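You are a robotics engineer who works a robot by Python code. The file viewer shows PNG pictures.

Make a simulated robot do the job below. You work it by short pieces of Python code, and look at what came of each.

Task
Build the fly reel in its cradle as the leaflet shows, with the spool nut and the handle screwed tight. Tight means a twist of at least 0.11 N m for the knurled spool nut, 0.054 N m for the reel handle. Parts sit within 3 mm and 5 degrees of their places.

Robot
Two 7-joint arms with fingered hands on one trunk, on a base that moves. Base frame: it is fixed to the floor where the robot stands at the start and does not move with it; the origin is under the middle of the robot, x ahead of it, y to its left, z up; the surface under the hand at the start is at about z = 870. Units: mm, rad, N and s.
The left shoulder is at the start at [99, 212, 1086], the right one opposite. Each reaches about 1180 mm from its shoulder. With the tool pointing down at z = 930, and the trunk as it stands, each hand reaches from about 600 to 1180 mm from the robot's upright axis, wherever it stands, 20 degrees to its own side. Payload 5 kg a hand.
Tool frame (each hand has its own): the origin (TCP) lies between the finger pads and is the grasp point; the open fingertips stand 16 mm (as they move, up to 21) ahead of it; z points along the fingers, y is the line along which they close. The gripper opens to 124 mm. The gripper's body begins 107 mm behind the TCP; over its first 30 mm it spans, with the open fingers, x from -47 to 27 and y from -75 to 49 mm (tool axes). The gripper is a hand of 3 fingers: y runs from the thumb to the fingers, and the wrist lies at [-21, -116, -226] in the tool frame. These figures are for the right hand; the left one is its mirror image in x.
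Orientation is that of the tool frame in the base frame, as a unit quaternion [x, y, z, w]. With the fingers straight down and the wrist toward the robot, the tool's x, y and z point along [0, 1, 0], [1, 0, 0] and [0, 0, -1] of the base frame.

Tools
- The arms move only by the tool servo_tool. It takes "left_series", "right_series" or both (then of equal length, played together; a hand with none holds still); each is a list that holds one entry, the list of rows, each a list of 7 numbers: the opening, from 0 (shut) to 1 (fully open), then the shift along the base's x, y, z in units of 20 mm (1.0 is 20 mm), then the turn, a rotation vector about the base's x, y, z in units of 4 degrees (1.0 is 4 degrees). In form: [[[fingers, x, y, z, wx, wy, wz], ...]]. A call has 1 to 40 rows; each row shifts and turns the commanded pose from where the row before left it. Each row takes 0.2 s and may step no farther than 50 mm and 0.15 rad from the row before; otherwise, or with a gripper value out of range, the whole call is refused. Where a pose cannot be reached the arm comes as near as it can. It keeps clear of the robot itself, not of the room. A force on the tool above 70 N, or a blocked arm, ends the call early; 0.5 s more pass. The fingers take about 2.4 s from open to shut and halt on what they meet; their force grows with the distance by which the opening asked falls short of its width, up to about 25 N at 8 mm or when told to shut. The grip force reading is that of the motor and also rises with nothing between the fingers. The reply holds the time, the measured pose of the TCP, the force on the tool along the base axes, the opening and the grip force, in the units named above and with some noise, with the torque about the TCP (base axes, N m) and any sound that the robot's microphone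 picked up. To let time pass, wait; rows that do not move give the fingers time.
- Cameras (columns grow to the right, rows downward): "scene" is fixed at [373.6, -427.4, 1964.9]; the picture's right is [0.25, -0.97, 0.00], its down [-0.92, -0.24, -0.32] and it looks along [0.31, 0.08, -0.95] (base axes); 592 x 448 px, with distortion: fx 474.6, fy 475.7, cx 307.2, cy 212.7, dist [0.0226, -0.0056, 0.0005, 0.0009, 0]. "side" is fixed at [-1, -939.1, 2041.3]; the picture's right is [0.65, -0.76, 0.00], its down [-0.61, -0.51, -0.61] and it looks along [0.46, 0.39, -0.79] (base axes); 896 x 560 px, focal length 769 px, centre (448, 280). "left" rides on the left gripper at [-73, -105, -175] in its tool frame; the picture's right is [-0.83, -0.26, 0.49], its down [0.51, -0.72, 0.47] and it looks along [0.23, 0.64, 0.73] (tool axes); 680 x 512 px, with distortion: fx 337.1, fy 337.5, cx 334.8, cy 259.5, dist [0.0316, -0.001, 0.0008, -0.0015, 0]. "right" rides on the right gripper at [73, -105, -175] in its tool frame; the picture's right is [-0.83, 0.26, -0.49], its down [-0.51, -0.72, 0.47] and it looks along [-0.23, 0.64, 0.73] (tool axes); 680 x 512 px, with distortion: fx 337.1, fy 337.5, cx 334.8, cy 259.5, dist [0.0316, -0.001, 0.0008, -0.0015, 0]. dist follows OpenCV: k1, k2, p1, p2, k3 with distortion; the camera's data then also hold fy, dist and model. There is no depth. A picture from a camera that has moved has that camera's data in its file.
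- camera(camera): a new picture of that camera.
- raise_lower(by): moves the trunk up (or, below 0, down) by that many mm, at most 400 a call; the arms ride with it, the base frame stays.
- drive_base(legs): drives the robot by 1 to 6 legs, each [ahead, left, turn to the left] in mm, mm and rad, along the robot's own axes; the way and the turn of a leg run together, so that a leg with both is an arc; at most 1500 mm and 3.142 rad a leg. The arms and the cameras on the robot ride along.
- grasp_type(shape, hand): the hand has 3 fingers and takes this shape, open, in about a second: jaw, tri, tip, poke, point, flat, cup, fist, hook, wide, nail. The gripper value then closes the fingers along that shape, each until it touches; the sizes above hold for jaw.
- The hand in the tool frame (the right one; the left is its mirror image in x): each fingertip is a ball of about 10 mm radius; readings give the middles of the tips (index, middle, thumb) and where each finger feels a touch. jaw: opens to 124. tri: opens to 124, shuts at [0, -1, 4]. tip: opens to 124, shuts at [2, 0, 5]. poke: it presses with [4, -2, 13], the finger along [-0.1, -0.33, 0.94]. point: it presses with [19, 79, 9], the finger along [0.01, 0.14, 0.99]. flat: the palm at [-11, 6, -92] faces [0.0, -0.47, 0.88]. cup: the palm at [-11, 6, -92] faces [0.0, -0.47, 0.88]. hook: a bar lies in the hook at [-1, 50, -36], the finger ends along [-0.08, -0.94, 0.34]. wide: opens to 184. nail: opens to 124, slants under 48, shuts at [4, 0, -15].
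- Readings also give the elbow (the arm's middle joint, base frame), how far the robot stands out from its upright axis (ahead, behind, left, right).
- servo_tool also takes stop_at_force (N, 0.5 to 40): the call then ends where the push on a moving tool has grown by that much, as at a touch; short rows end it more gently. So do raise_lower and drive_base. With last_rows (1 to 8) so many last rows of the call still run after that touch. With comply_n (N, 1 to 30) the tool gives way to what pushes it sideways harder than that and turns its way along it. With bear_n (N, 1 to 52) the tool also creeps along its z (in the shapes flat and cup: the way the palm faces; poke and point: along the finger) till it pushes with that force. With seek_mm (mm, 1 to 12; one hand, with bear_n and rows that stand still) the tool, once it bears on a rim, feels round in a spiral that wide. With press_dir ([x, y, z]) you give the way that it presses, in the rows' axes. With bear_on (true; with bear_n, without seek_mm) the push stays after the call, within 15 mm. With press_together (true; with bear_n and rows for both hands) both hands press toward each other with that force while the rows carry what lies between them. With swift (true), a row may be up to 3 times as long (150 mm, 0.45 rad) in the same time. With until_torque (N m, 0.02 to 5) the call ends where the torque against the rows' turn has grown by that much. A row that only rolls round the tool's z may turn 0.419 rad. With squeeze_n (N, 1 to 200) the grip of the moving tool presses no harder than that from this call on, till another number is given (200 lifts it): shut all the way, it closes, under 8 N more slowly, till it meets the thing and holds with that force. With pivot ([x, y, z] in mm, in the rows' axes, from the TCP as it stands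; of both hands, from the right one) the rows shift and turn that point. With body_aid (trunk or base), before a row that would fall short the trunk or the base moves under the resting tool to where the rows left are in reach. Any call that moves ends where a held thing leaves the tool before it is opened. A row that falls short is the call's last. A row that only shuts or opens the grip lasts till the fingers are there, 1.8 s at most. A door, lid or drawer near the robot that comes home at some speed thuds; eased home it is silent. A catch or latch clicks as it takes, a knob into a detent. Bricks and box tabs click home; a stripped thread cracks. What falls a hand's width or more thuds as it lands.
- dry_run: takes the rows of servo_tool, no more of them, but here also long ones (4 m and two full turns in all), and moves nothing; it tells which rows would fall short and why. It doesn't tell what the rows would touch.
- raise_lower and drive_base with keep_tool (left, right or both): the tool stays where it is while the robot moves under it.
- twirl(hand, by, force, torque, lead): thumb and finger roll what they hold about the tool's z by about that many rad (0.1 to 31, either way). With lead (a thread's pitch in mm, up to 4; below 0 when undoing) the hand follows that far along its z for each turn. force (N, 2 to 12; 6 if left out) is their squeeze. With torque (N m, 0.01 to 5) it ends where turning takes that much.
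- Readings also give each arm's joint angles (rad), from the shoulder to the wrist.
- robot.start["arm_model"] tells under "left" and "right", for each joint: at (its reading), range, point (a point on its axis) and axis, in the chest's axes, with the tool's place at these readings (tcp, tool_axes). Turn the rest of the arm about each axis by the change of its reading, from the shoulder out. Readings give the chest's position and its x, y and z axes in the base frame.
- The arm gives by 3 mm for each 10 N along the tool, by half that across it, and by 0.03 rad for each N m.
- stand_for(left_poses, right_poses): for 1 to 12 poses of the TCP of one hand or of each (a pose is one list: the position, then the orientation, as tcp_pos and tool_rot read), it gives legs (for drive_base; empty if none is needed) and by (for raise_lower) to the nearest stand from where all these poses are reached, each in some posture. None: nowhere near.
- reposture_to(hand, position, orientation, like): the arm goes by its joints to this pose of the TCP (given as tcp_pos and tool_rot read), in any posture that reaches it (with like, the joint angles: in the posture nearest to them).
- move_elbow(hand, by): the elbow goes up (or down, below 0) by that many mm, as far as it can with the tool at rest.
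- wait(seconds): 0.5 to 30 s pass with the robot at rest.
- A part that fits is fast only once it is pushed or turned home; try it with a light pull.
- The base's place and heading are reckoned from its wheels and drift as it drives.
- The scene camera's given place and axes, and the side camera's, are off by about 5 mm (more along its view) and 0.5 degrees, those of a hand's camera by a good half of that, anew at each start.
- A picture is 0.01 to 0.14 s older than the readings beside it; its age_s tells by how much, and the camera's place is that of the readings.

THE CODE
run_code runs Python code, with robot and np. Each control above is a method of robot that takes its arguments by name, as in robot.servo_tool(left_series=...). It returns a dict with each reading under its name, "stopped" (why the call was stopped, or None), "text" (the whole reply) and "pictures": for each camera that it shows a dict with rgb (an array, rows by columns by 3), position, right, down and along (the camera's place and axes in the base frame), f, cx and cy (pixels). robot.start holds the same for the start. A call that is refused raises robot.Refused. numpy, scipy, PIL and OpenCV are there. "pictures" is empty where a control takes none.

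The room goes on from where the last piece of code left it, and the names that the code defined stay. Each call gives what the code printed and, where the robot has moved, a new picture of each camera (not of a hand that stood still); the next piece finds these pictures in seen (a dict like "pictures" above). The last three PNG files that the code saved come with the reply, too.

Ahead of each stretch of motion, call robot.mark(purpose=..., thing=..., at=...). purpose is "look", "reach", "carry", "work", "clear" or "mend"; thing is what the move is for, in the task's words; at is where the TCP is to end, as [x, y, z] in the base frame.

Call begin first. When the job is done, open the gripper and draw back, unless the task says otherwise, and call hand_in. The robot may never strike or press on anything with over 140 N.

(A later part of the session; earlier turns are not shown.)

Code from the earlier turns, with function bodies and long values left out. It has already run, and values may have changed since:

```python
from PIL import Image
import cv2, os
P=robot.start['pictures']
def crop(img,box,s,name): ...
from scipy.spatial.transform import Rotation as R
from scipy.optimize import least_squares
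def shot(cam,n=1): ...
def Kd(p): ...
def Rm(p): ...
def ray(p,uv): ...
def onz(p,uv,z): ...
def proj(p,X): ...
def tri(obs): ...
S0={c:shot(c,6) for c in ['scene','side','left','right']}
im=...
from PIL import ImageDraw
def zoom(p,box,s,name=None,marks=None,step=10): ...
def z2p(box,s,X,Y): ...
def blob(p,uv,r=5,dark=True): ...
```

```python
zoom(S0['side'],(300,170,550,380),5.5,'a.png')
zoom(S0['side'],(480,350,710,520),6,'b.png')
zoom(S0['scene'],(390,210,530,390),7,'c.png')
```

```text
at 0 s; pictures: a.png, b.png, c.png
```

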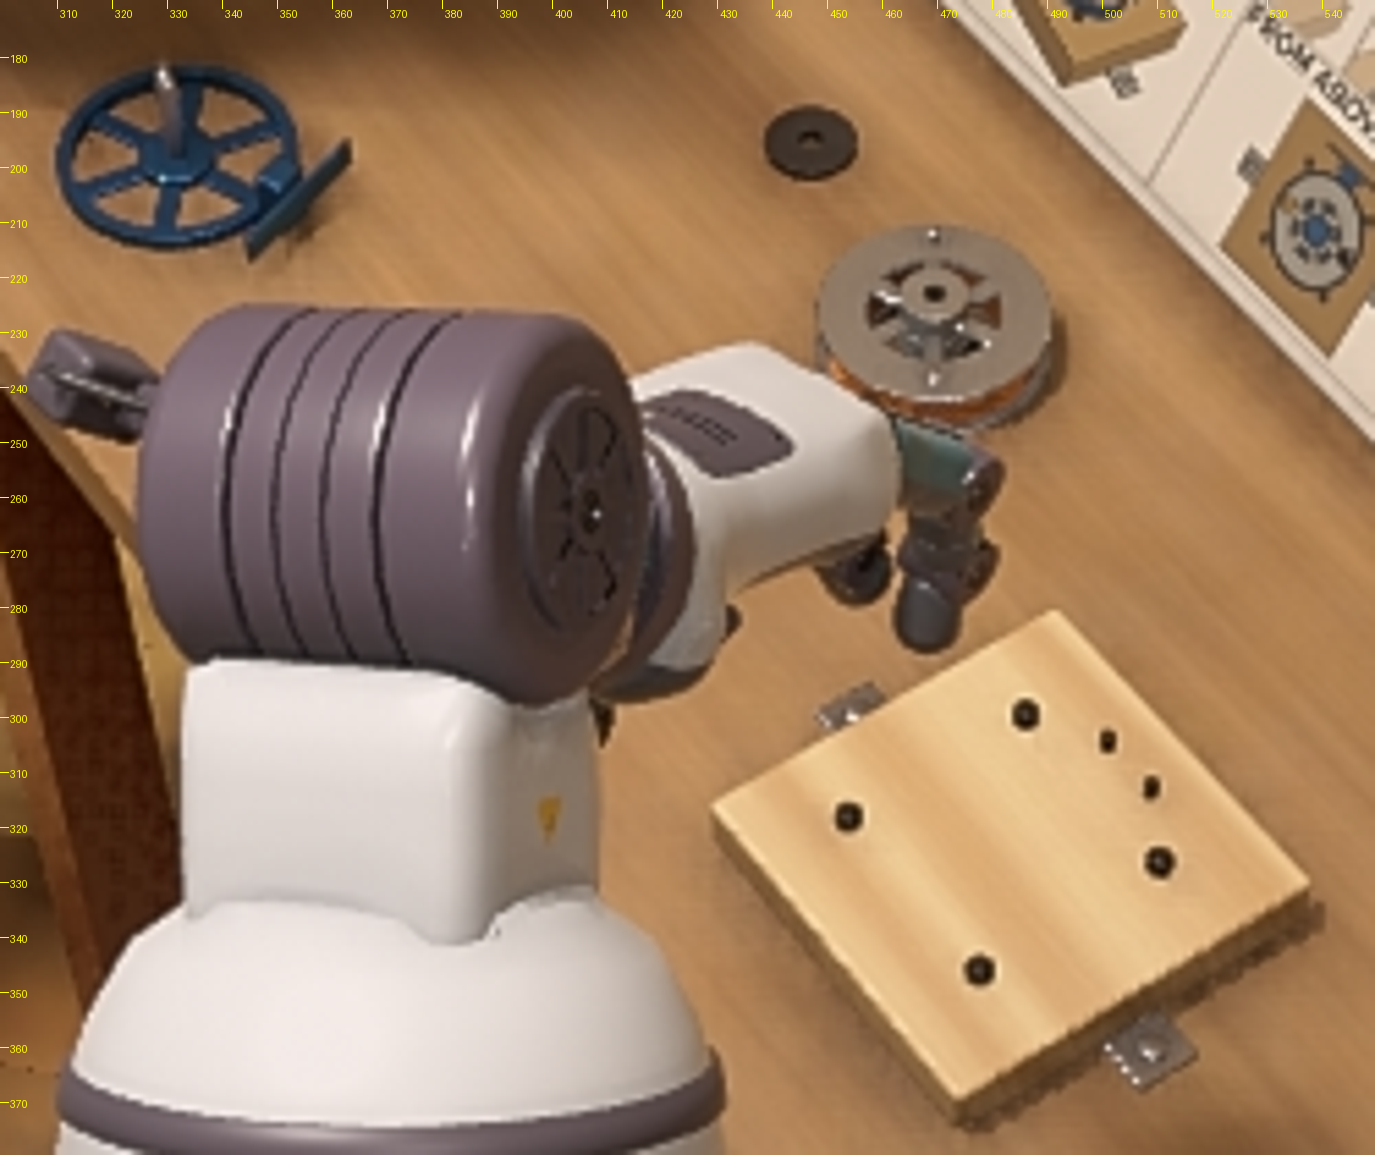

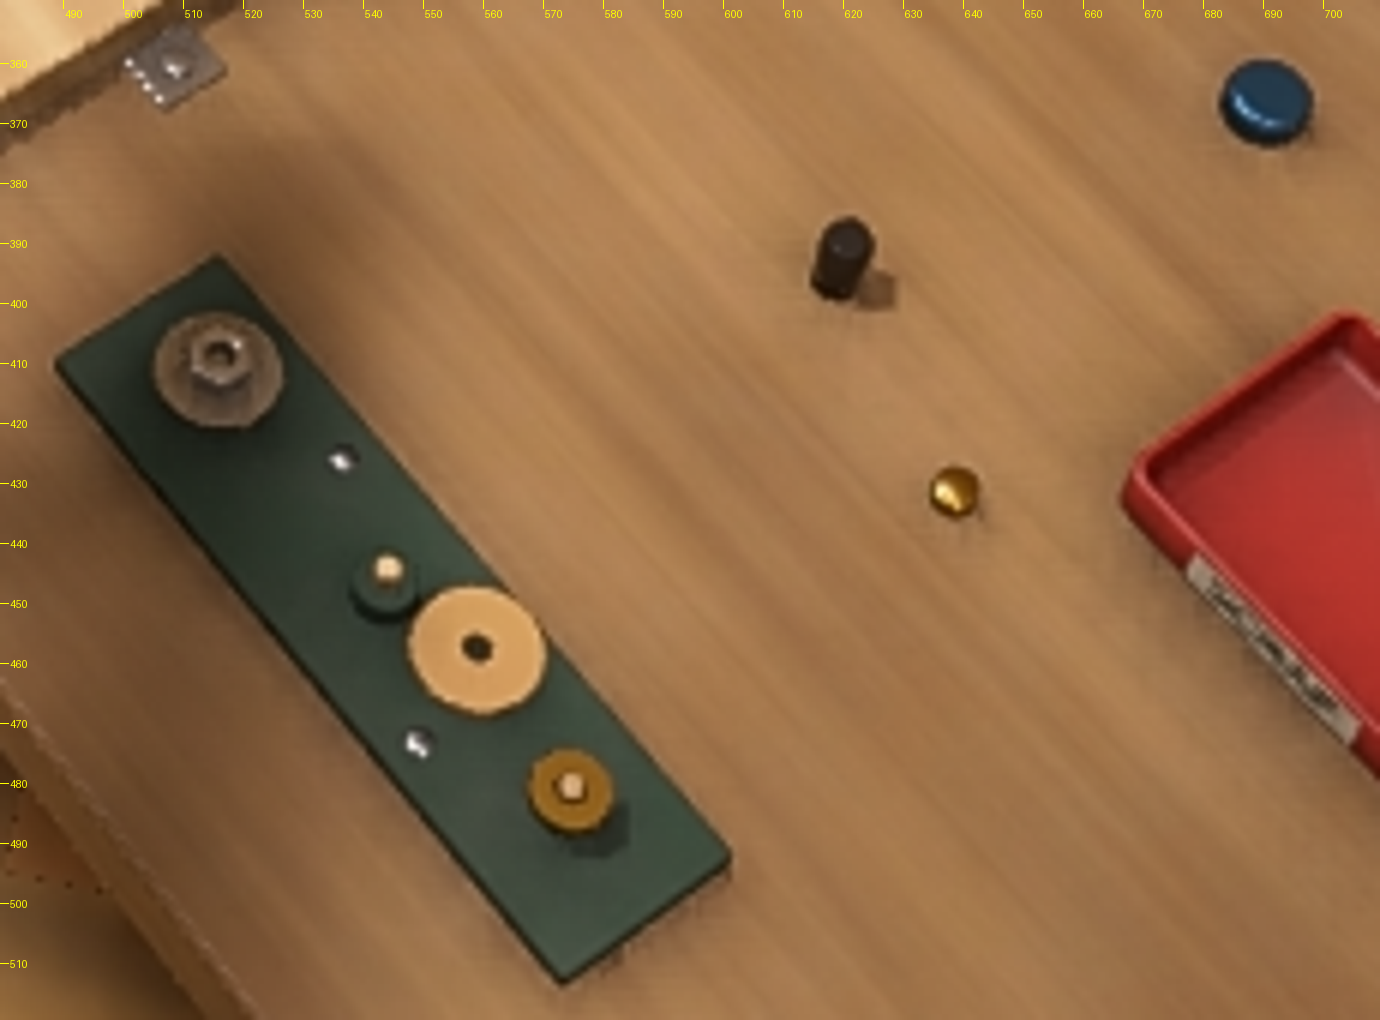

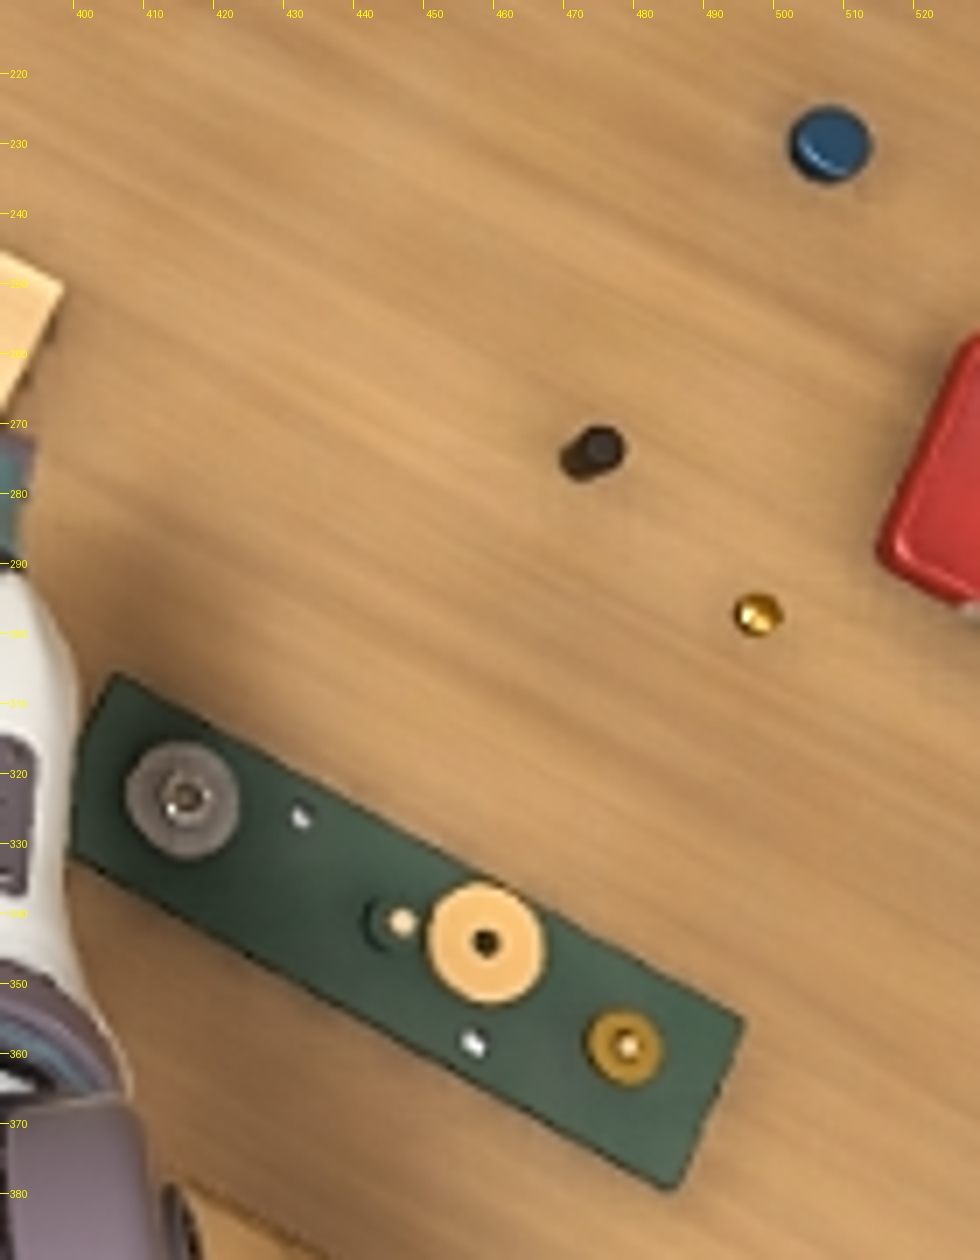

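```python
sA=lambda X,Y:z2p((300,170),5.5,X,Y)
sB=lambda X,Y:z2p((480,350),6,X,Y)
cA=lambda X,Y:z2p((160,140),5.5,X,Y)
cB=lambda X,Y:z2p((390,210),7,X,Y)
rA=lambda X,Y:z2p((180,120),6,X,Y)
rB=lambda X,Y:z2p((290,340),6,X,Y)
lA=lambda X,Y:z2p((400,230),4,X,Y)
def corner(p,uv,w=4):
    g=cv2.cvtColor(p['rgb'],cv2.COLOR_RGB2GRAY).astype(np.float32)
    c=np.array([[uv]],np.float32)
    cv2.cornerSubPix(g,c,(w,w),(-1,-1),(3,40,0.01)); return c[0,0].astype(float)
sd,sc,rr,ll=S0['side'],S0['scene'],S0['right'],S0['left']
OBS={} # name -> list of (camkey, uv)
def add(n,**k): OBS.setdefault(n,[]).extend([(a,np.array(b,float)) for a,b in k.items()])
add('pA',side=blob(sd,sA(1025,714)),scene=blob(sc,cA(1056,563),4),right=blob(rr,rA(517,790),6))
add('pB',side=blob(sd,sA(1159,862)),scene=blob(sc,cA(1210,644),4),right=blob(rr,rA(728,983),6))
add('pC',side=blob(sd,sA(848,817)),scene=blob(sc,cA(975,709),4),right=blob(rr,rA(323,964),6))
add('pD',side=blob(sd,sA(979,970)),right=blob(rr,rA(559,1176),6))
add('s1',side=blob(sd,sA(1108,741),4),scene=blob(sc,cA(1124,559),3),right=blob(rr,rA(625,822),5))
add('s2',side=blob(sd,sA(1151,788),4),scene=blob(sc,cA(1173,586),3),right=blob(rr,rA(692,882),5))
add('cBL',side=sA(1054,609),scene=cA(1030,457),right=rA(506,636))
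add('cBR',side=sA(1311,882),scene=cA(1316,608),right=rA(886,986))
add('cFL',side=sA(710,806),scene=cA(869,742),right=rA(103,964))
add('cFR',side=sA(959,1100),right=rA(571,1383))
add('blk',side=sA(811,141),scene=cA(632,103),right=z2p((140,0),4.5,174,516),left=lA(567,324))
add('hub',side=sA(934,293),scene=cA(813,225),right=rA(255,200))
add('st1',side=sA(934,236),scene=cA(781,168),right=rA(223,124),left=lA(956,217))
add('st2',side=sA(933,379),scene=cA(843,292),right=rA(273,316))
add('tan',side=sB(477,648),scene=cB(486,942),right=rB(598,598))
add('nutpeg',side=sB(572,786),scene=cB(629,1046),right=rB(763,769))
add('peg2',side=sB(388,567),scene=cB(402,921))
add('clutch',side=sB(220,354),scene=cB(186,797))
add('gFR',side=sB(563,985),scene=cB(673,1194),right=rB(775,999))
add('gBR',side=sB(733,854),scene=cB(747,1021),right=rB(851,746))
add('gBL',side=sB(218,254),scene=cB(117,671),right=rB(200,154))
add('cap',side=sB(1267,102),scene=cB(830,144))
add('wt',side=sB(955,491),scene=cB(758,614))
add('htop',side=sB(848,238),scene=cB(603,447))
add('spin',side=sA(162,68),scene=cA(131,297))
add('fhub',side=sA(178,160),scene=cA(152,326))
add('ft1',side=sA(348,140),scene=cA(291,269),right=z2p((0,50),12,490,457),left=lA(398,1013))
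add('ft2',side=sA(249,243),scene=cA(264,400),right=z2p((0,50),12,70,732))
for n,o in OBS.items():
    X,res=tri([(S0[c],uv) for c,uv in o]); print(n,X,res)
zoom(S0['left'],(270,40,420,300),4,'a.png')
zoom(S0['scene'],(230,0,440,190),5,'b.png')
zoom(S0['side'],(430,0,650,270),5,'c.png')
```

```text
pA [ 682.16 -453.28  898.32] [array([ 0.37, -1.32]), array([-0.48, -0.3 ]), array([0.22, 2.22])]
pB [ 664.9  -523.23  896.04] [array([ 0.45, -1.1 ]), array([-0.54, -0.43]), array([0.19, 2.09])]
pC [ 613.23 -434.36  896.62] [array([ 0.6 , -1.29]), array([-0.61, -0.38]), array([0.16, 2.57])]
pD [ 597.28 -503.32  891.5 ] [array([ 0.83, -1.17]), array([-0.88,  1.63])]
s1 [ 691.16 -480.94  898.1 ] [array([ 0.31, -1.22]), array([-0.4 , -0.34]), array([0.15, 2.05])]
s2 [ 685.34 -503.39  897.94] [array([ 0.17, -1.08]), array([-0.37, -0.5 ]), array([0.21, 2.06])]
cBL [ 725.17 -431.77  896.54] [array([ 0.54, -1.53]), array([-0.71, -0.06]), array([0.42, 2.24])]
cBR [ 692.58 -564.1   892.31] [array([ 0.35, -1.03]), array([-0.38, -0.41]), array([0.07, 1.81])]
cFL [ 589.61 -394.62  892.78] [array([ 0.78, -1.5 ]), array([-0.65, -0.34]), array([0.01, 3.01])]
cFR [ 558.17 -526.43  884.69] [array([ 0.77, -0.85]), array([-0.81,  1.29])]
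blk [ 860.51 -212.61  870.47] [array([ 2.11, -1.28]), array([-1.4 , -2.43]), array([-0.68,  2.18]), array([5.71, 4.48])]
hub [ 799.64 -317.1   910.74] [array([ 0.37, -1.2 ]), array([-0.44,  0.27]), array([0.37, 1.42])]
st1 [ 837.67 -291.15  890.4 ] [array([ 2.11, -1.  ]), array([-0.95, -2.42]), array([-0.71,  1.75]), array([6.67, 5.43])]
st2 [ 776.42 -336.67  899.93] [array([ 0.65, -1.53]), array([-0.42,  0.38]), array([0.05, 1.62])]
tan [ 520.78 -733.7   879.71] [array([ 0.5 , -0.56]), array([-0.11, -0.49]), array([-0.29,  1.58])]
nutpeg [ 499.62 -777.21  891.25] [array([ 0.43, -0.4 ]), array([-0.13, -0.44]), array([-0.16,  1.33])]
peg2 [ 517.64 -704.19  892.46] [array([ 0.16, -0.04]), array([-0.1 ,  0.04])]
clutch [ 537.26 -631.99  897.16] [array([ 0.09, -0.01]), array([-0.06, -0.  ])]
gFR [ 462.32 -803.23  870.21] [array([ 0.37, -0.44]), array([ 0.07, -0.5 ]), array([-0.35,  1.52])]
gBR [ 518.57 -817.63  874.07] [array([ 0.2 , -0.33]), array([ 0.01, -0.48]), array([-0.14,  1.13])]
gBL [ 575.23 -606.13  873.8 ] [array([ 0.82, -0.62]), array([-0.76, -0.48]), array([0.21, 1.82])]
cap [ 810.8  -810.05  875.35] [array([-0.38,  0.23]), array([ 0.22, -0.27])]
wt [ 645.69 -806.43  873.26] [array([-0.25,  0.14]), array([ 0.14, -0.18])]
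htop [ 681.82 -744.19  894.35] [array([-0.26,  0.15]), array([ 0.15, -0.19])]
spin [685.31 -47.76 934.09] [array([ 1.38, -0.28]), array([-0.97,  0.71])]
fhub [692.53 -39.08 873.95] [array([ 1.53, -0.31]), array([-1.06,  0.78])]
ft1 [736.9  -88.6  885.38] [array([ 2.11, -1.15]), array([-2.29, -2.25]), array([-1.06,  3.82]), array([6.31, 3.87])]
ft2 [ 664.04 -109.25  905.59] [array([ 1.29, -1.92]), array([-0.37,  0.61]), array([-0.98,  2.47])]
at 0 s; pictures: a.png, b.png, c.png
```

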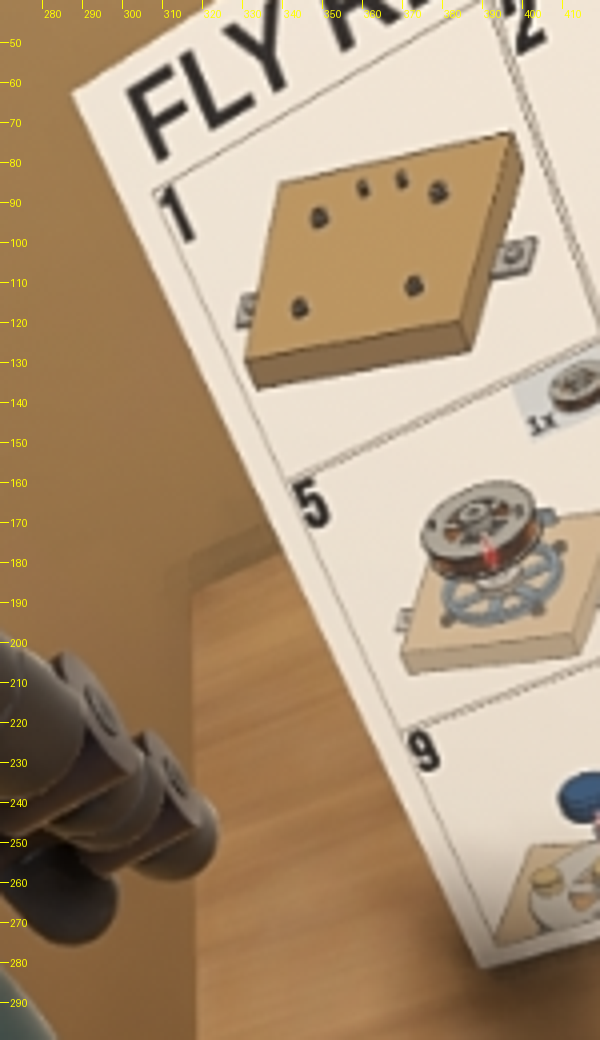

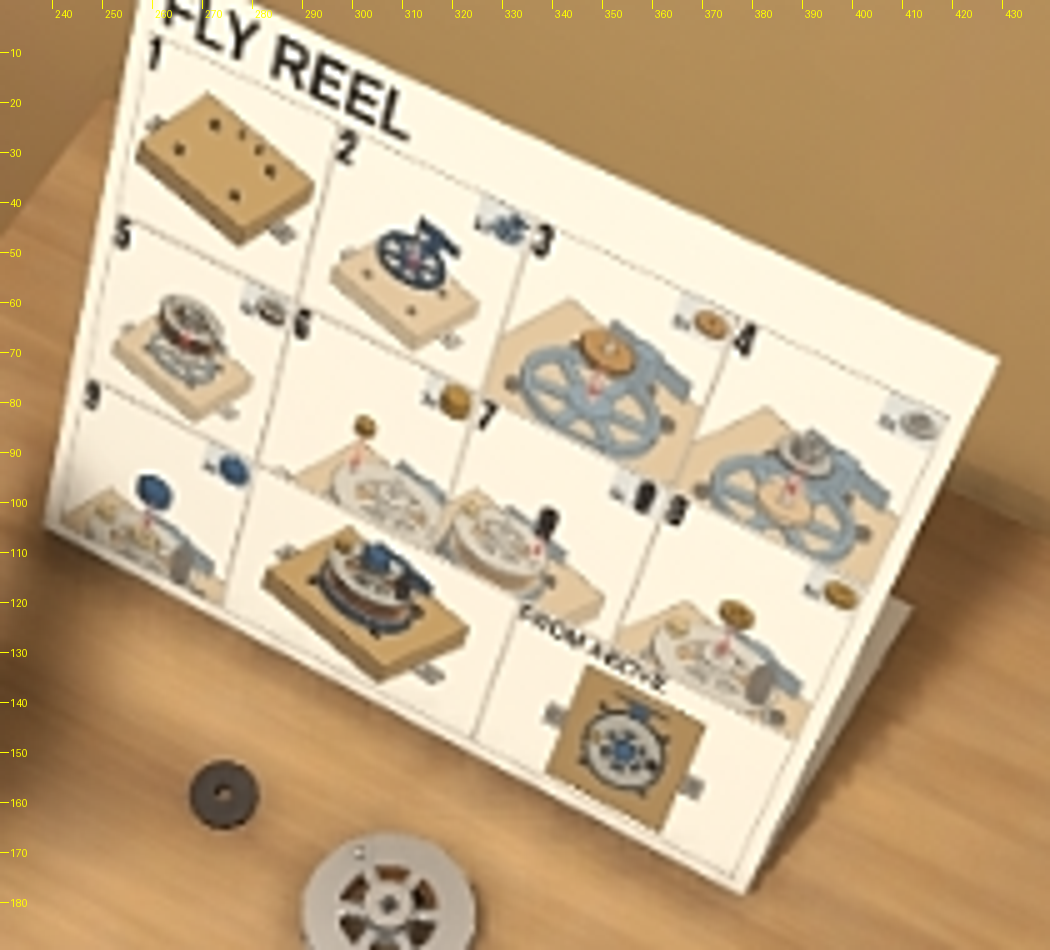

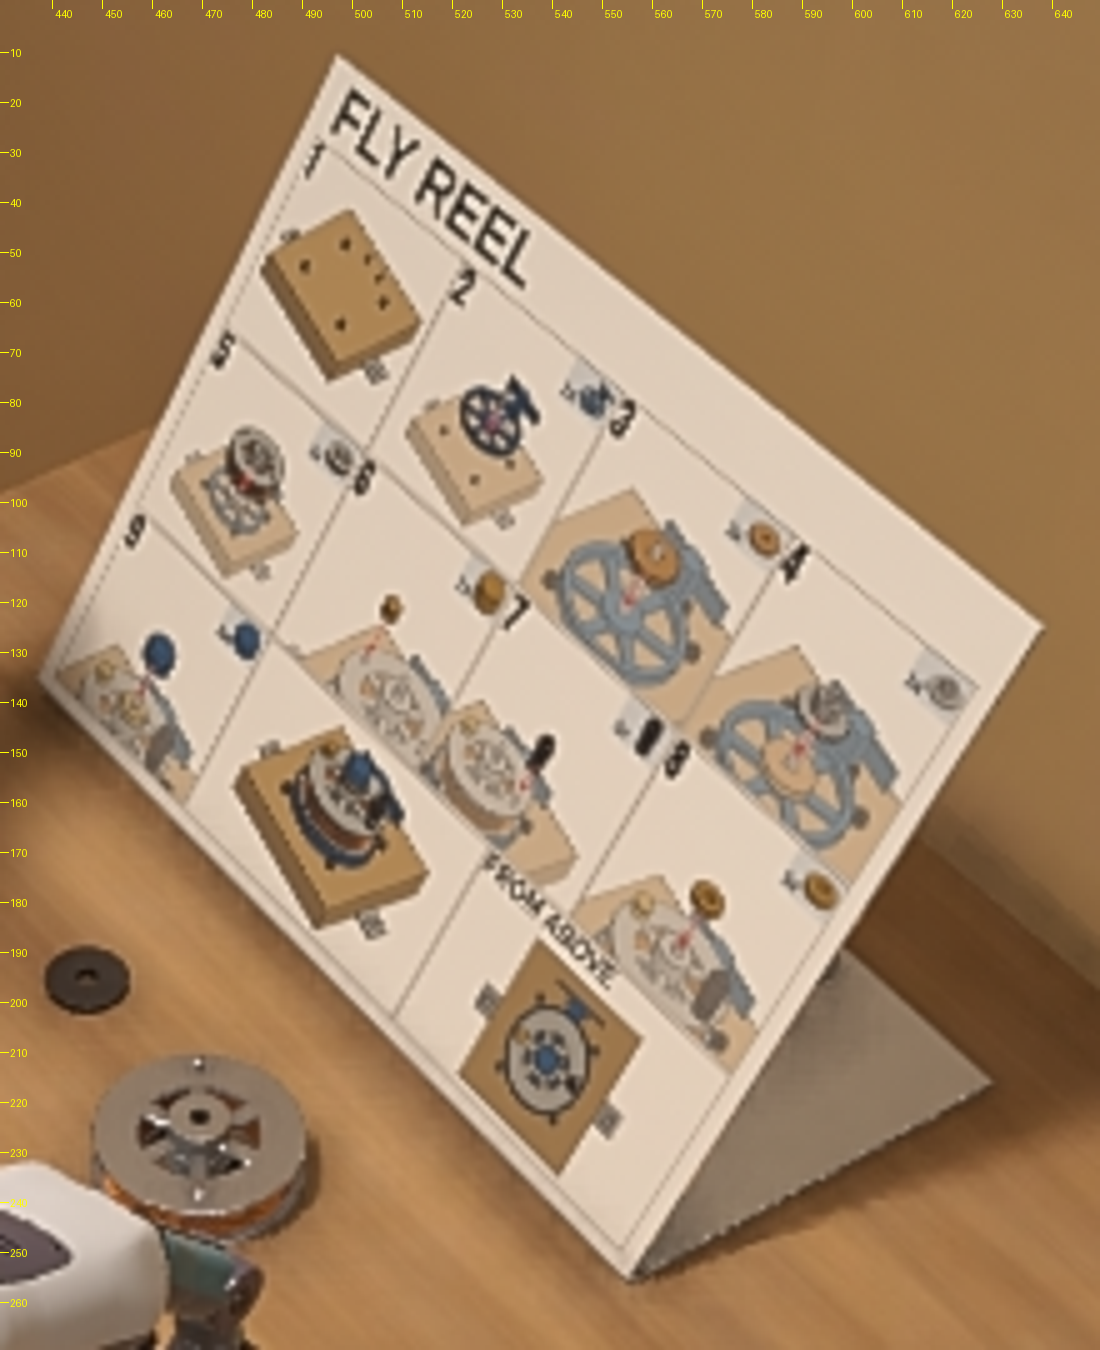

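```python
lL=lambda X,Y:z2p((270,40),4,X,Y)
cL=lambda X,Y:z2p((230,0),5,X,Y)
sL=lambda X,Y:z2p((430,0),5,X,Y)
rL=lambda X,Y:z2p((140,0),4.5,X,Y)
add('LTL',side=sL(337,53),left=lL(71,93))
add('LTR',side=sL(1046,626),scene=cL(1001,358),right=rL(1306,290))
add('LBL',side=sL(37,679),scene=cL(44,525),right=rL(34,168),left=lL(482,970))
add('LBR',side=sL(630,1283),scene=cL(745,895),right=rA(797,469))
add('Lcap',side=blob(sd,sL(159,655),6),scene=blob(sc,cL(154,491),5),right=blob(rr,rL(208,166),8),left=blob(ll,(417.5,239),10))
add('Lp1',side=blob(sd,sL(345,244),2),scene=blob(sc,cL(214,124),2),left=blob(ll,lL(319,217),4))
add('Lp2',side=blob(sd,sL(340,324),2),scene=blob(sc,cL(234,195),2),left=blob(ll,lL(414,286),4))
add('Lp3',side=blob(sd,sL(305,266),2),scene=blob(sc,cL(179,149),2),left=blob(ll,lL(300,308),4))
add('Lh',side=blob(sd,sL(543,752),5),scene=blob(sc,cL(547,521),4),right=blob(rr,rL(712,352),6),left=blob(ll,(591.5,96),11))
add('Lfa',side=sL(546,1060),scene=cL(624,750),right=rA(692,177))
PIC={k:S0[k] for k in S0}; PICCAM={k:k for k in S0}
OFF={c:np.zeros(6) for c in ['scene','side','left','right']}
def cor(p,cam,off=None):
    o=OFF[cam] if off is None else off
    M=Rm(p); U,_,Vt=np.linalg.svd(M); M=U@Vt
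    q=dict(p); q['position']=np.array(p['position'])+M.T@o[:3]
    M2=(M.T@R.from_rotvec(o[3:6]).as_matrix()).T
    q['right'],q['down'],q['along']=M2; return q
PTS={}
EXTRA=[]
SIG={}
def BA(verbose=True,posesig=(0.3,0.0015)):
    names=[n for n in OBS if len(OBS[n])>=2]
    cams=['scene','side','left','right']
    hp=[k for k in PIC if PICCAM[k] in('left','right') and any(k==a for n in names for a,_ in OBS[n])]
    x0=np.concatenate([OFF[c] for c in cams]+[np.zeros(6) for k in hp]+[PTS[n] if n in PTS else tri([(PIC[k],uv) for k,uv in OBS[n]])[0] for n in names])
    nb=24+6*len(hp)
    byp={}
    for i,n in enumerate(names):
        for k,uv in OBS[n]: byp.setdefault(k,[]).append((i,uv,SIG.get(n,0.35)))
    def f(x,rep=False):
        r=[];X=x[nb:].reshape(-1,3)
        off={c:x[6*i:6*i+6] for i,c in enumerate(cams)}
        for c in cams:
            s=np.array([4,4,7,.007,.007,.007]) if c in('scene','side') else np.array([2.3,2.3,4,.004,.004,.004])
            r.append(off[c]/s)
        dp={k:x[24+6*j:30+6*j] for j,k in enumerate(hp)}
        for k in hp: r.append(dp[k]/np.array([posesig[0]]*3+[posesig[1]]*3))
        for k,L in byp.items():
            q=cor(PIC[k],PICCAM[k],off[PICCAM[k]]+dp.get(k,0))
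            e=proj(q,X[[i for i,_,_ in L]])-np.array([u for _,u,_ in L])
            r.append((e/np.array([s for _,_,s in L])[:,None]).ravel())
            if rep: print(k,'rms',np.sqrt((e**2).mean()).round(2),[(names[i],e[j].round(1)) for j,(i,_,_) in enumerate(L) if np.abs(e[j]).max()>0.9])
        Xd={n:X[i] for i,n in enumerate(names)}
        for g in EXTRA: r.append(np.atleast_1d(g(Xd,off)))
        return np.concatenate(r)
    s=least_squares(f,x0,loss='soft_l1',f_scale=2,x_scale='jac')
    for i,c in enumerate(cams): OFF[c]=s.x[6*i:6*i+6]
    global DP
    DP={k:s.x[24+6*j:30+6*j] for j,k in enumerate(hp)}
    C=np.linalg.pinv(s.jac.T@s.jac); sg=np.sqrt(np.diag(C))
    for i,n in enumerate(names): PTS[n]=s.x[nb+3*i:nb+3*i+3]
    if verbose:
        f(s.x,True)
        for i,c in enumerate(cams): print(c,OFF[c][:3],np.degrees(OFF[c][3:]),'+-',sg[6*i:6*i+3],np.degrees(sg[6*i+3:6*i+6]))
        for i,n in enumerate(names):
            if verbose is True or n in verbose: print(n,PTS[n],sg[nb+3*i:nb+3*i+3])
EXTRA.append(lambda X,o: np.array([X[a][2]-X['pA'][2] for a in['pB','pC','pD']]+[X[a][2]-X['cBL'][2] for a in['cBR','cFL','cFR']]+[X[a][2]-X['gBR'][2] for a in['gBL']]+[X['st1'][2]-X['st2'][2],X['LTL'][2]-X['LTR'][2],X['LBL'][2]-X['LBR'][2]])/0.5)
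BA()
```

```text
side rms 0.15 []
scene rms 0.14 []
right rms 0.14 []
left rms 0.11 []
scene [  0.    -1.81 -12.57] [ 0.33 -0.15  0.05] +- [2.64 3.05 3.88] [0.17 0.15 0.15]
side [-1.06 -2.84 -0.5 ] [0.15 0.2  0.28] +- [2.89 3.   5.62] [0.13 0.13 0.16]
left [3.05 1.73 2.27] [-0.04  0.08 -0.02] +- [2.35 2.04 3.13] [0.19 0.19 0.16]
right [ 0.33 -1.24 -0.38] [ 0.05  0.03 -0.17] +- [1.78 1.85 2.54] [0.16 0.14 0.14]
pA [ 689.93 -451.31  894.89] [2.81 2.05 3.75]
pB [ 671.12 -522.03  894.87] [2.78 2.16 3.76]
pC [ 619.33 -432.32  894.88] [2.59 2.   3.77]
pD [ 600.25 -503.02  894.9 ] [2.58 2.1  3.77]
s1 [ 698.66 -479.38  895.28] [2.9  2.1  3.94]
s2 [ 692.49 -502.06  895.62] [2.88 2.13 3.92]
cBL [ 734.86 -429.15  890.85] [2.97 2.07 3.78]
cBR [ 699.13 -563.32  890.9 ] [2.9  2.28 3.79]
cFL [ 595.67 -392.17  890.85] [2.52 1.98 3.8 ]
cFR [ 559.86 -526.02  890.71] [2.51 2.15 3.79]
blk [ 863.67 -211.28  873.76] [3.4  2.33 4.01]
hub [ 813.49 -311.67  901.32] [3.36 2.16 4.07]
st1 [ 841.25 -289.78  893.02] [3.28 2.17 3.86]
st2 [ 787.89 -332.46  892.91] [3.13 2.1  3.88]
tan [ 524.   -732.64  883.25] [2.64 2.8  3.81]
nutpeg [ 502.65 -776.08  894.89] [2.65 2.96 3.74]
peg2 [ 522.09 -702.91  895.48] [2.67 2.68 4.04]
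clutch [ 542.33 -630.53  899.63] [2.64 2.44 4.07]
gFR [ 465.37 -801.94  874.27] [2.69 3.09 3.84]
gBR [ 521.79 -816.81  877.09] [2.73 3.16 3.81]
gBL [ 578.71 -604.84  876.94] [2.63 2.36 3.82]
cap [ 818.76 -810.55  874.58] [3.6  3.27 4.36]
wt [ 651.19 -806.08  874.71] [3.05 3.15 4.22]
htop [ 688.11 -743.79  895.21] [3.06 2.9  4.14]
spin [696.84 -38.61 929.85] [3.13 3.16 4.6 ]
fhub [704.3  -29.68 869.16] [3.24 3.25 4.93]
ft1 [739.48 -88.07 890.62] [2.95 2.57 3.86]
ft2 [676.36 -97.77 893.85] [2.96 2.77 4.16]
LTL [1135.51 -117.53 1135.56] [4.74 2.75 3.12]
LTR [1019.26 -522.87 1135.48] [3.93 2.37 3.1 ]
LBL [991.06 -75.82 874.4 ] [4.09 2.88 4.19]
LBR [ 873.75 -481.13  874.19] [3.58 2.26 4.18]
Lcap [ 997.37 -139.13  917.47] [4.06 2.63 4.02]
Lp1 [1092.9  -157.45 1086.11] [4.44 2.59 3.31]
Lp2 [1075.5  -170.03 1062.64] [4.36 2.55 3.4 ]
Lp3 [1088.94 -140.48 1069.78] [4.48 2.64 3.4 ]
Lh [ 982.03 -344.73  993.75] [3.8  2.24 3.54]
Lfa [ 917.94 -405.01  912.63] [3.77 2.22 4.04]
at 0 s; pictures: none, as the robot has not moved
```

```python
def warp_plane(p,O,U,V,w,h,s):
    a,b=np.meshgrid((np.arange(int(w*s))+.5)/s,(np.arange(int(h*s))+.5)/s)
    X=O+a.reshape(-1,1)*U+b.reshape(-1,1)*V
    K,d=Kd(p); c=(X-np.array(p['position']))@Rm(p).T
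    x=c[:,0]/c[:,2];y=c[:,1]/c[:,2];r2=x*x+y*y
    k=1+d[0]*r2+d[1]*r2*r2
    u=(x*k+2*d[2]*x*y+d[3]*(r2+2*x*x))*K[0,0]+K[0,2]; v=(y*k+d[2]*(r2+2*y*y)+2*d[3]*x*y)*K[1,1]+K[1,2]
    return cv2.remap(p['rgb'],u.reshape(a.shape).astype(np.float32),v.reshape(a.shape).astype(np.float32),cv2.INTER_CUBIC)
def leaf(p,s=3.3,box=(0,0,422,300)):
    O=PTS['LTL'];U=PTS['LTR']-O;U=U/np.linalg.norm(U);V=PTS['LBL']-O;V=V/np.linalg.norm(V)
    return warp_plane(p,O+box[0]*U+box[1]*V,U,V,box[2]-box[0],box[3]-box[1],s)
for n,c in zip('abc',['left','right','side']):
    Image.fromarray(leaf(cor(S0[c],c))).save(n+'.png')
```

```text
at 0 s; pictures: a.png, b.png, c.png
```

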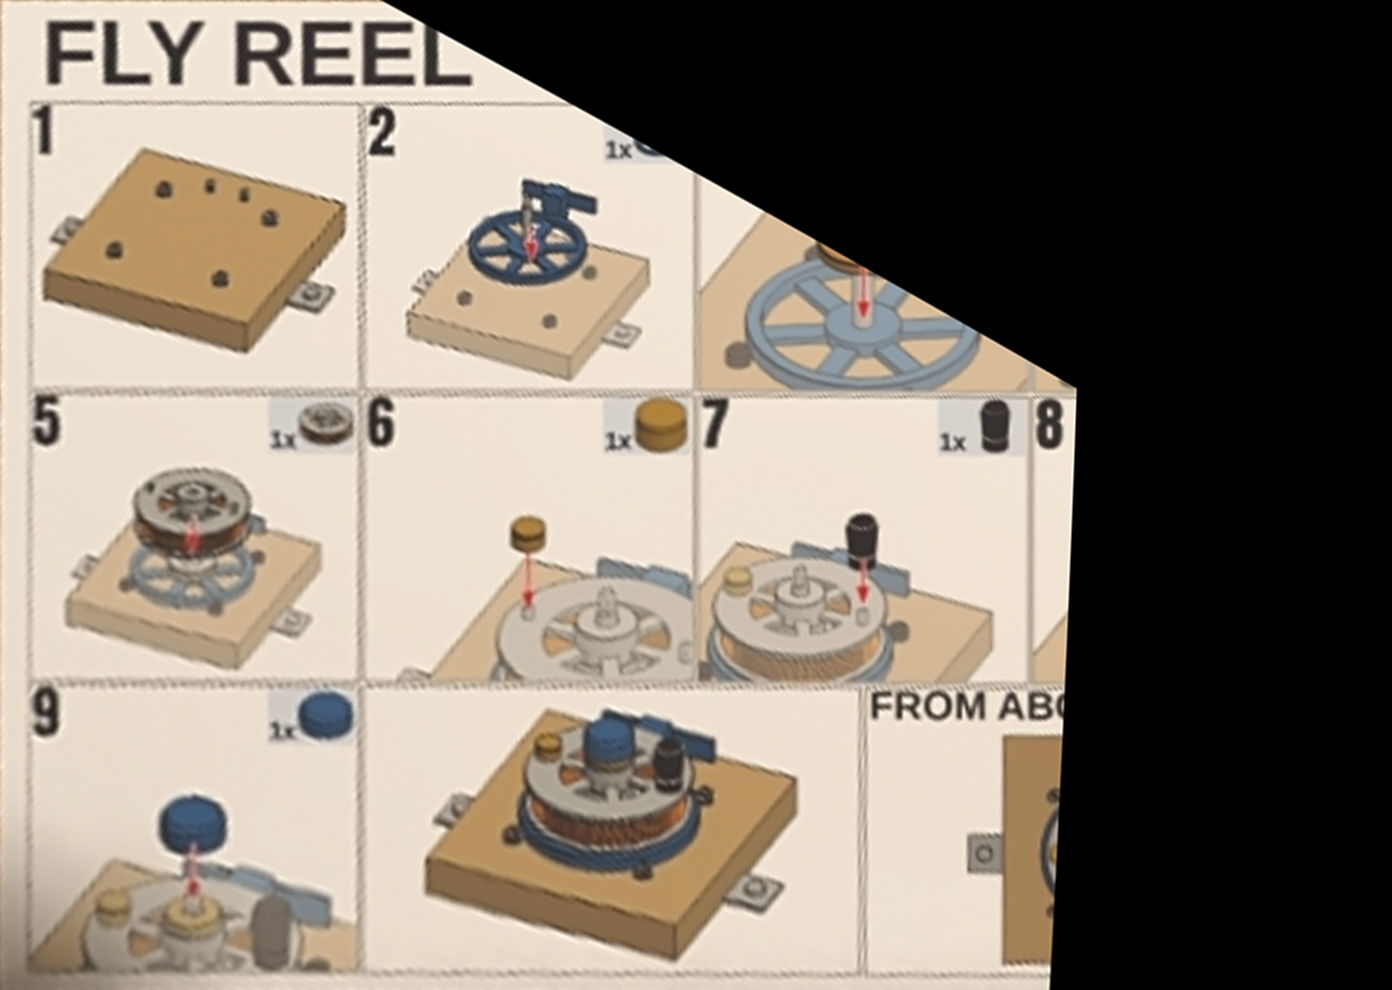

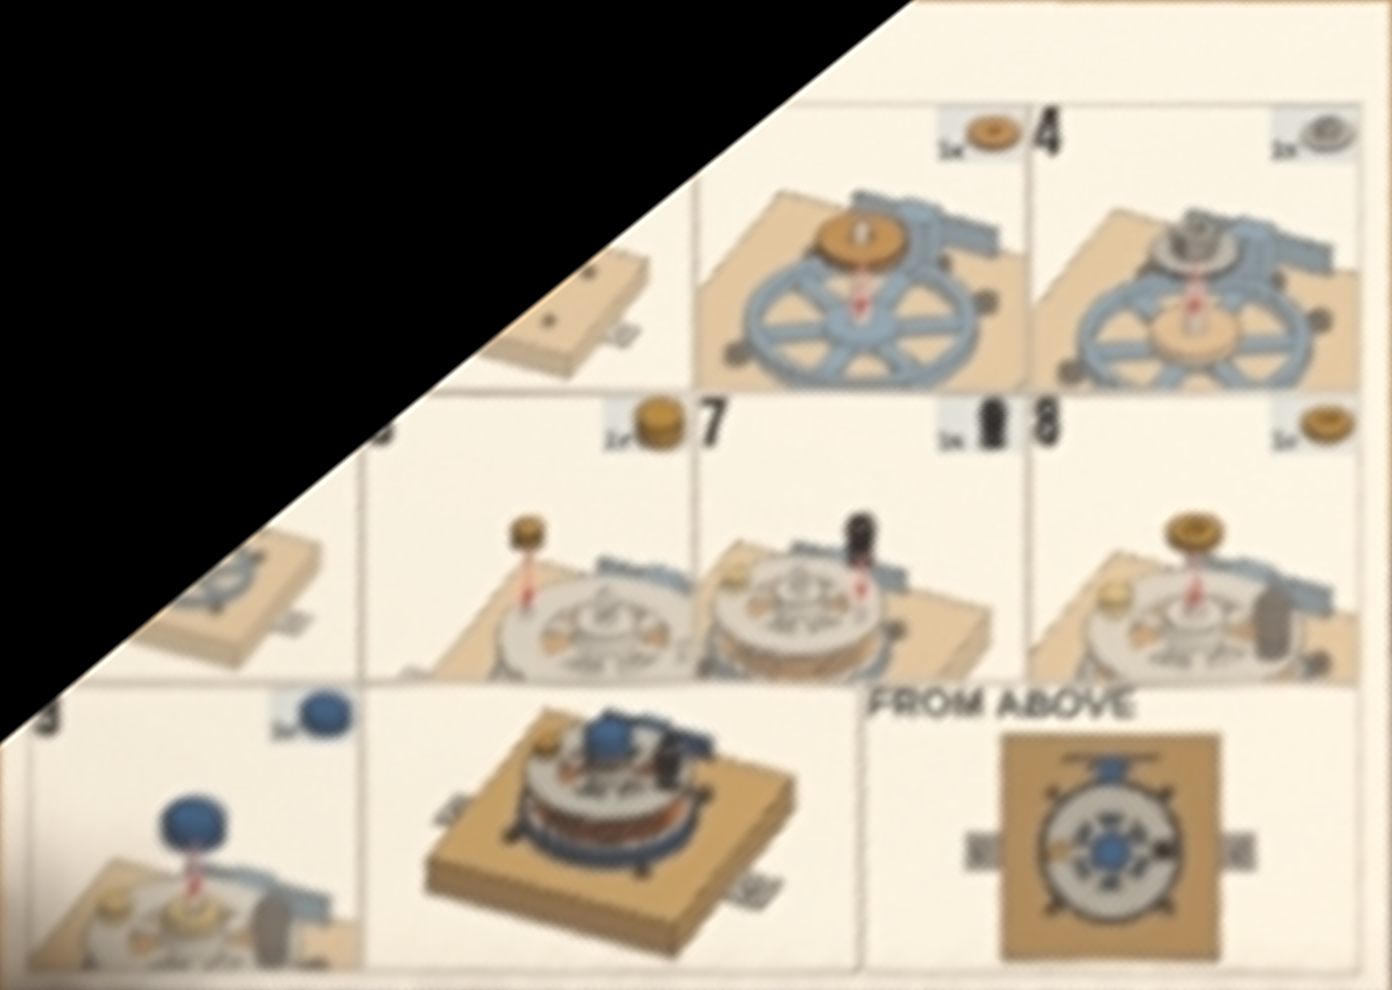

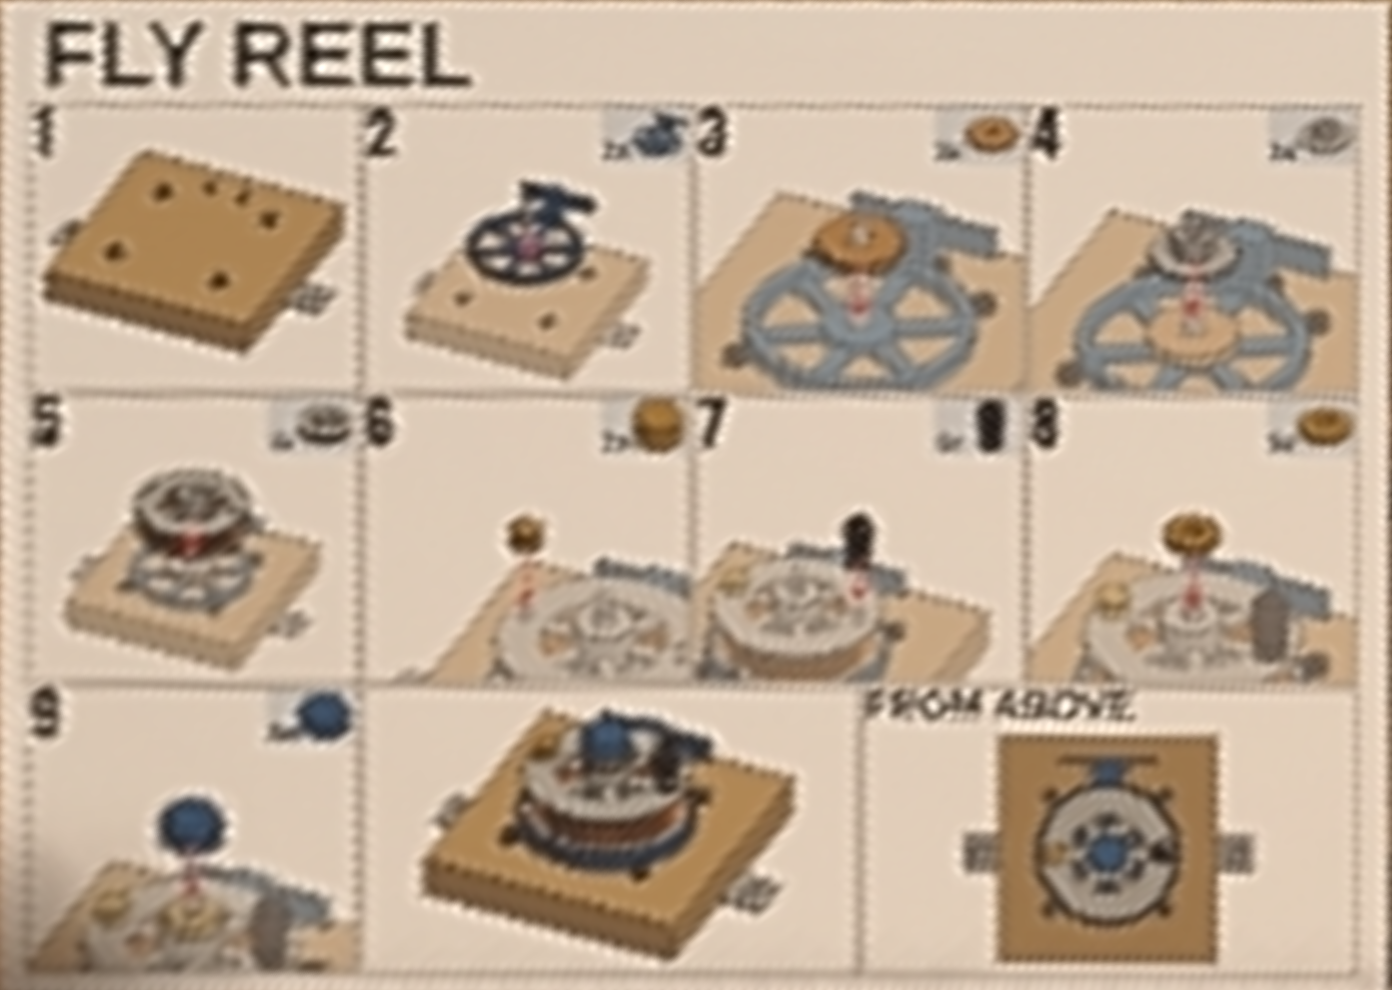

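```python
ST=dict(robot.start)
def upd(r):
    for k,v in r.items():
        if k not in('pictures',): ST[k]=v
    return r
def pos(h): return np.array(ST[h+'_tcp_pos'],float)
def rot(h): return R.from_quat(ST[h+'_tool_rot'])
R0=R.from_matrix(np.array([[0,1,0],[1,0,0],[0,0,-1.]]).T)
def down(deg): return R.from_euler('z',deg,degrees=True)*R0
def head(h):
    y=rot(h).apply([0,1,0]); return np.degrees(np.arctan2(y[1],y[0]))
def G(mm): return float(np.clip(mm/124,0,1))
from scipy.interpolate import CubicSpline, PchipInterpolator
def path(h,wps,r1=None,g0=None,g1=None,n=None,v=32,p0=None,r0=None,rfrac=(0,1),gfrac=(0,0.8),w=0.11):
    p0=pos(h) if p0 is None else np.array(p0,float); r0=rot(h) if r0 is None else r0
    r1=r0 if r1 is None else r1
    W=np.array([p0]+[np.array(x,float) for x in np.atleast_2d(wps)])
    s=np.r_[0,np.cumsum(np.maximum(np.linalg.norm(np.diff(W,axis=0),axis=1),1e-3))]
    f=PchipInterpolator(s/s[-1],W)
    tt=np.linspace(0,1,400);Q=f(tt);L=np.r_[0,np.cumsum(np.linalg.norm(np.diff(Q,axis=0),axis=1))]+tt*1e-6
    rv=(r1*r0.inv()).as_rotvec(); ang=np.linalg.norm(rv)
    if n is None: n=int(max(2,np.ceil(L[-1]/v*1.3),np.ceil(ang/w*1.3/(rfrac[1]-rfrac[0]))))
    t=np.arange(n+1)/n; e=0.4*t+0.6*(3*t*t-2*t**3)
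    Pp=f(np.interp(e*L[-1],L,tt))
    a=np.clip((e-rfrac[0])/(rfrac[1]-rfrac[0]),0,1)
    g1=g0 if g1 is None else g1
    rows=[]
    for i in range(n):
        g=g0+(g1-g0)*np.clip((t[i+1]-gfrac[0])/(gfrac[1]-gfrac[0]),0,1)
        rows.append([float(g)]+list((Pp[i+1]-Pp[i])/20)+list(np.degrees(rv*(a[i+1]-a[i]))/4))
    return rows
def still(g,n): return [[float(g),0,0,0,0,0,0] for i in range(n)]
def show(r,h):
    print('stopped:',r.get('stopped'),'| t',r.get('clock'))
    for x in ([h] if isinstance(h,str) else h):
        z=rot(x).apply([0,0,1])
        print(x,pos(x),'head %.2f'%head(x),'tilt',np.degrees(z[:2]),'F',ST[x+'_ft_force'],'M',ST[x+'_moment'],'gap',ST[x+'_finger_gap'],'gf',ST[x+'_finger_force'],'tips',ST[x+'_fingertips'])
    for l in r['text'].split('\n'):
        k=l.split(':')[0]
        if not any(k.endswith(e) for e in ['clock','tcp_pos','tool_rot','ft_force','moment','finger_gap','finger_force','shape','fingertips','joint angles','elbow','(down, up)','heading','stands out','chest position','chest axes']): print('  >',l)
def go(h,rows,**k):
    r=upd(robot.servo_tool(**{h+'_series':[rows]},**k)); show(r,h); return r
def long(p0,r0,p1,r1,g=0.4): return [g]+list((np.array(p1)-np.array(p0))/20)+list(np.degrees((r1*r0.inv()).as_rotvec())/4)
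def chain(h,poses):
    p,r=pos(h),rot(h);rows=[]
    for q,hd in poses:
        rr_=down(hd) if np.isscalar(hd) else hd
        rows.append(long(p,r,q,rr_));p,r=q,rr_
    return rows
for h0 in (-81,):
    r=robot.dry_run(left_series=[chain('left',[([704,-30,1000],h0),([704,-30,915],h0),([704,-30,990],h0),([680,-250,990],h0+33),([645,-477,990],h0+66),([645,-477,935],h0+66)])],
       right_series=[chain('right',[([500,-600,1100],-20),([524,-732,1050],-30),([524,-732,1050],-30),([524,-732,1050],-30),([524,-732,1050],-30),([524,-732,1050],-30)])])
    print(r['text'])
for h0 in (-81,-40,0):
    r=robot.dry_run(right_series=[chain('right',[([650,-300,1050],h0/2),([704,-30,1000],h0),([704,-30,915],h0),([704,-30,990],h0),([680,-250,990],h0+33),([645,-477,990],h0+66),([645,-477,935],h0+66)])])
    print(h0,r['text'])
```

```text
every row is in reach
left fingertips at the last pose, as now bent (base frame): [[711.0, -504.0, 931.0], [717.0, -480.0, 930.0], [575.0, -459.0, 933.0]]
right fingertips at the last pose, as now bent (base frame): [[591.0, -759.0, 1047.0], [580.0, -781.0, 1046.0], [463.0, -695.0, 1049.0]]
-81 right hand would fall short: row 2, 3, 4, 5 (row 2: the arm would meet the other arm; short by 152.0 mm and 0.384 rad; another posture of the arm reaches the last pose; with body_aid the robot looks for a place from which the rows are in reach)
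right fingertips at the last pose, as now bent (base frame): [[717.0, -486.0, 932.0], [712.0, -510.0, 931.0], [577.0, -458.0, 934.0]]
-40 right hand would fall short: row 2, 3, 4, 5 (row 2: the arm would meet the other arm; short by 112.0 mm and 0.14 rad; another posture of the arm reaches the last pose; with body_aid the robot looks for a place from which the rows are in reach)
right fingertips at the last pose, as now bent (base frame): [[706.0, -437.0, 932.0], [718.0, -459.0, 931.0], [582.0, -508.0, 934.0]]
0 every row is in reach
right fingertips at the last pose, as now bent (base frame): [[667.0, -408.0, 932.0], [690.0, -417.0, 931.0], [617.0, -542.0, 934.0]]
at 0 s; pictures: scene, side
```

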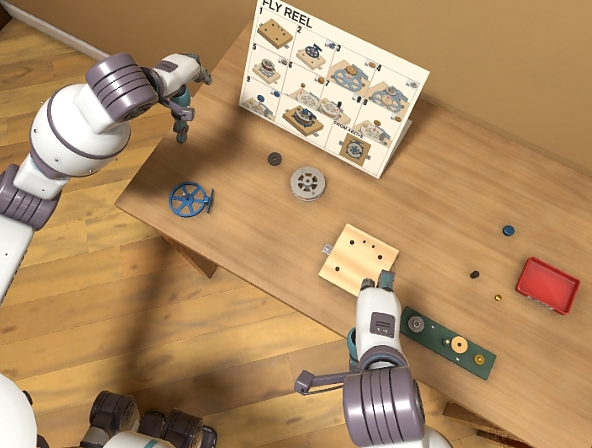

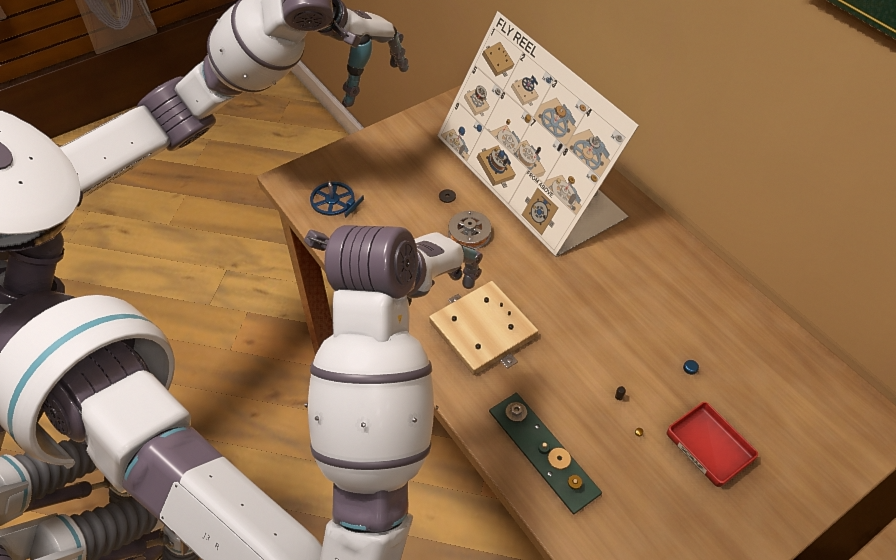

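```python
def ortho(p,c,z,half,s,marks=None,circ=None,lines=None,grid=10):
    # x up, y left
    O=np.array([c[0]+half,c[1]+half,z]); im=Image.fromarray(warp_plane(p,O,np.array([0,-1.,0]),np.array([-1.,0,0]),2*half,2*half,s))
    d=ImageDraw.Draw(im)
    T=lambda x,y:((O[1]-y)*s,(O[0]-x)*s)
    for x in range(int((c[0]-half)//grid+1)*grid,int(c[0]+half),grid):
        Y=T(x,0)[1]; d.line([(0,Y),(8,Y)],fill=(255,255,0)); d.text((10,Y-5),str(x),fill=(255,255,0))
    for y in range(int((c[1]-half)//grid+1)*grid,int(c[1]+half),grid):
        X=T(0,y)[0]; d.line([(X,0),(X,8)],fill=(255,255,0)); d.text((X-10,9),str(y),fill=(255,255,0))
    for m in (marks or []):
        X,Y=T(m[0],m[1]); d.line([(X-4,Y),(X+4,Y)],fill=(255,0,255)); d.line([(X,Y-4),(X,Y+4)],fill=(255,0,255))
    for m in (circ or []):
        for a in np.arange(0,6.283,0.13):
            X,Y=T(m[0]+m[2]*np.cos(a),m[1]+m[2]*np.sin(a)); d.ellipse([X-1,Y-1,X+1,Y+1],fill=(255,0,255))
    for a,b in (lines or []): d.line([T(a[0],a[1]),T(b[0],b[1])],fill=(0,255,0))
    return im
def tile(ims,name,cols=None):
    cols=cols or len(ims); w=max(i.width for i in ims);h=max(i.height for i in ims)
    o=Image.new('RGB',(w*cols,h*((len(ims)+cols-1)//cols)))
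    for k,i in enumerate(ims): o.paste(i,((k%cols)*w,(k//cols)*h))
    o.save(name)
C=lambda k:cor(PIC[k],PICCAM[k],OFF[PICCAM[k]]+DP.get(k,0))
tile([ortho(C(k),(702,-40),874,70,5,circ=[(701,-33,46)],marks=[(701,-33)]) for k in ['scene','side','left','right']],'a.png',2)
tile([ortho(C(k),(814,-311),891,55,6,circ=[(814,-311,43)],marks=[(814,-311)]) for k in ['scene','side','left','right']],'b.png',2)
```

```text
at 0 s; pictures: a.png, b.png
```

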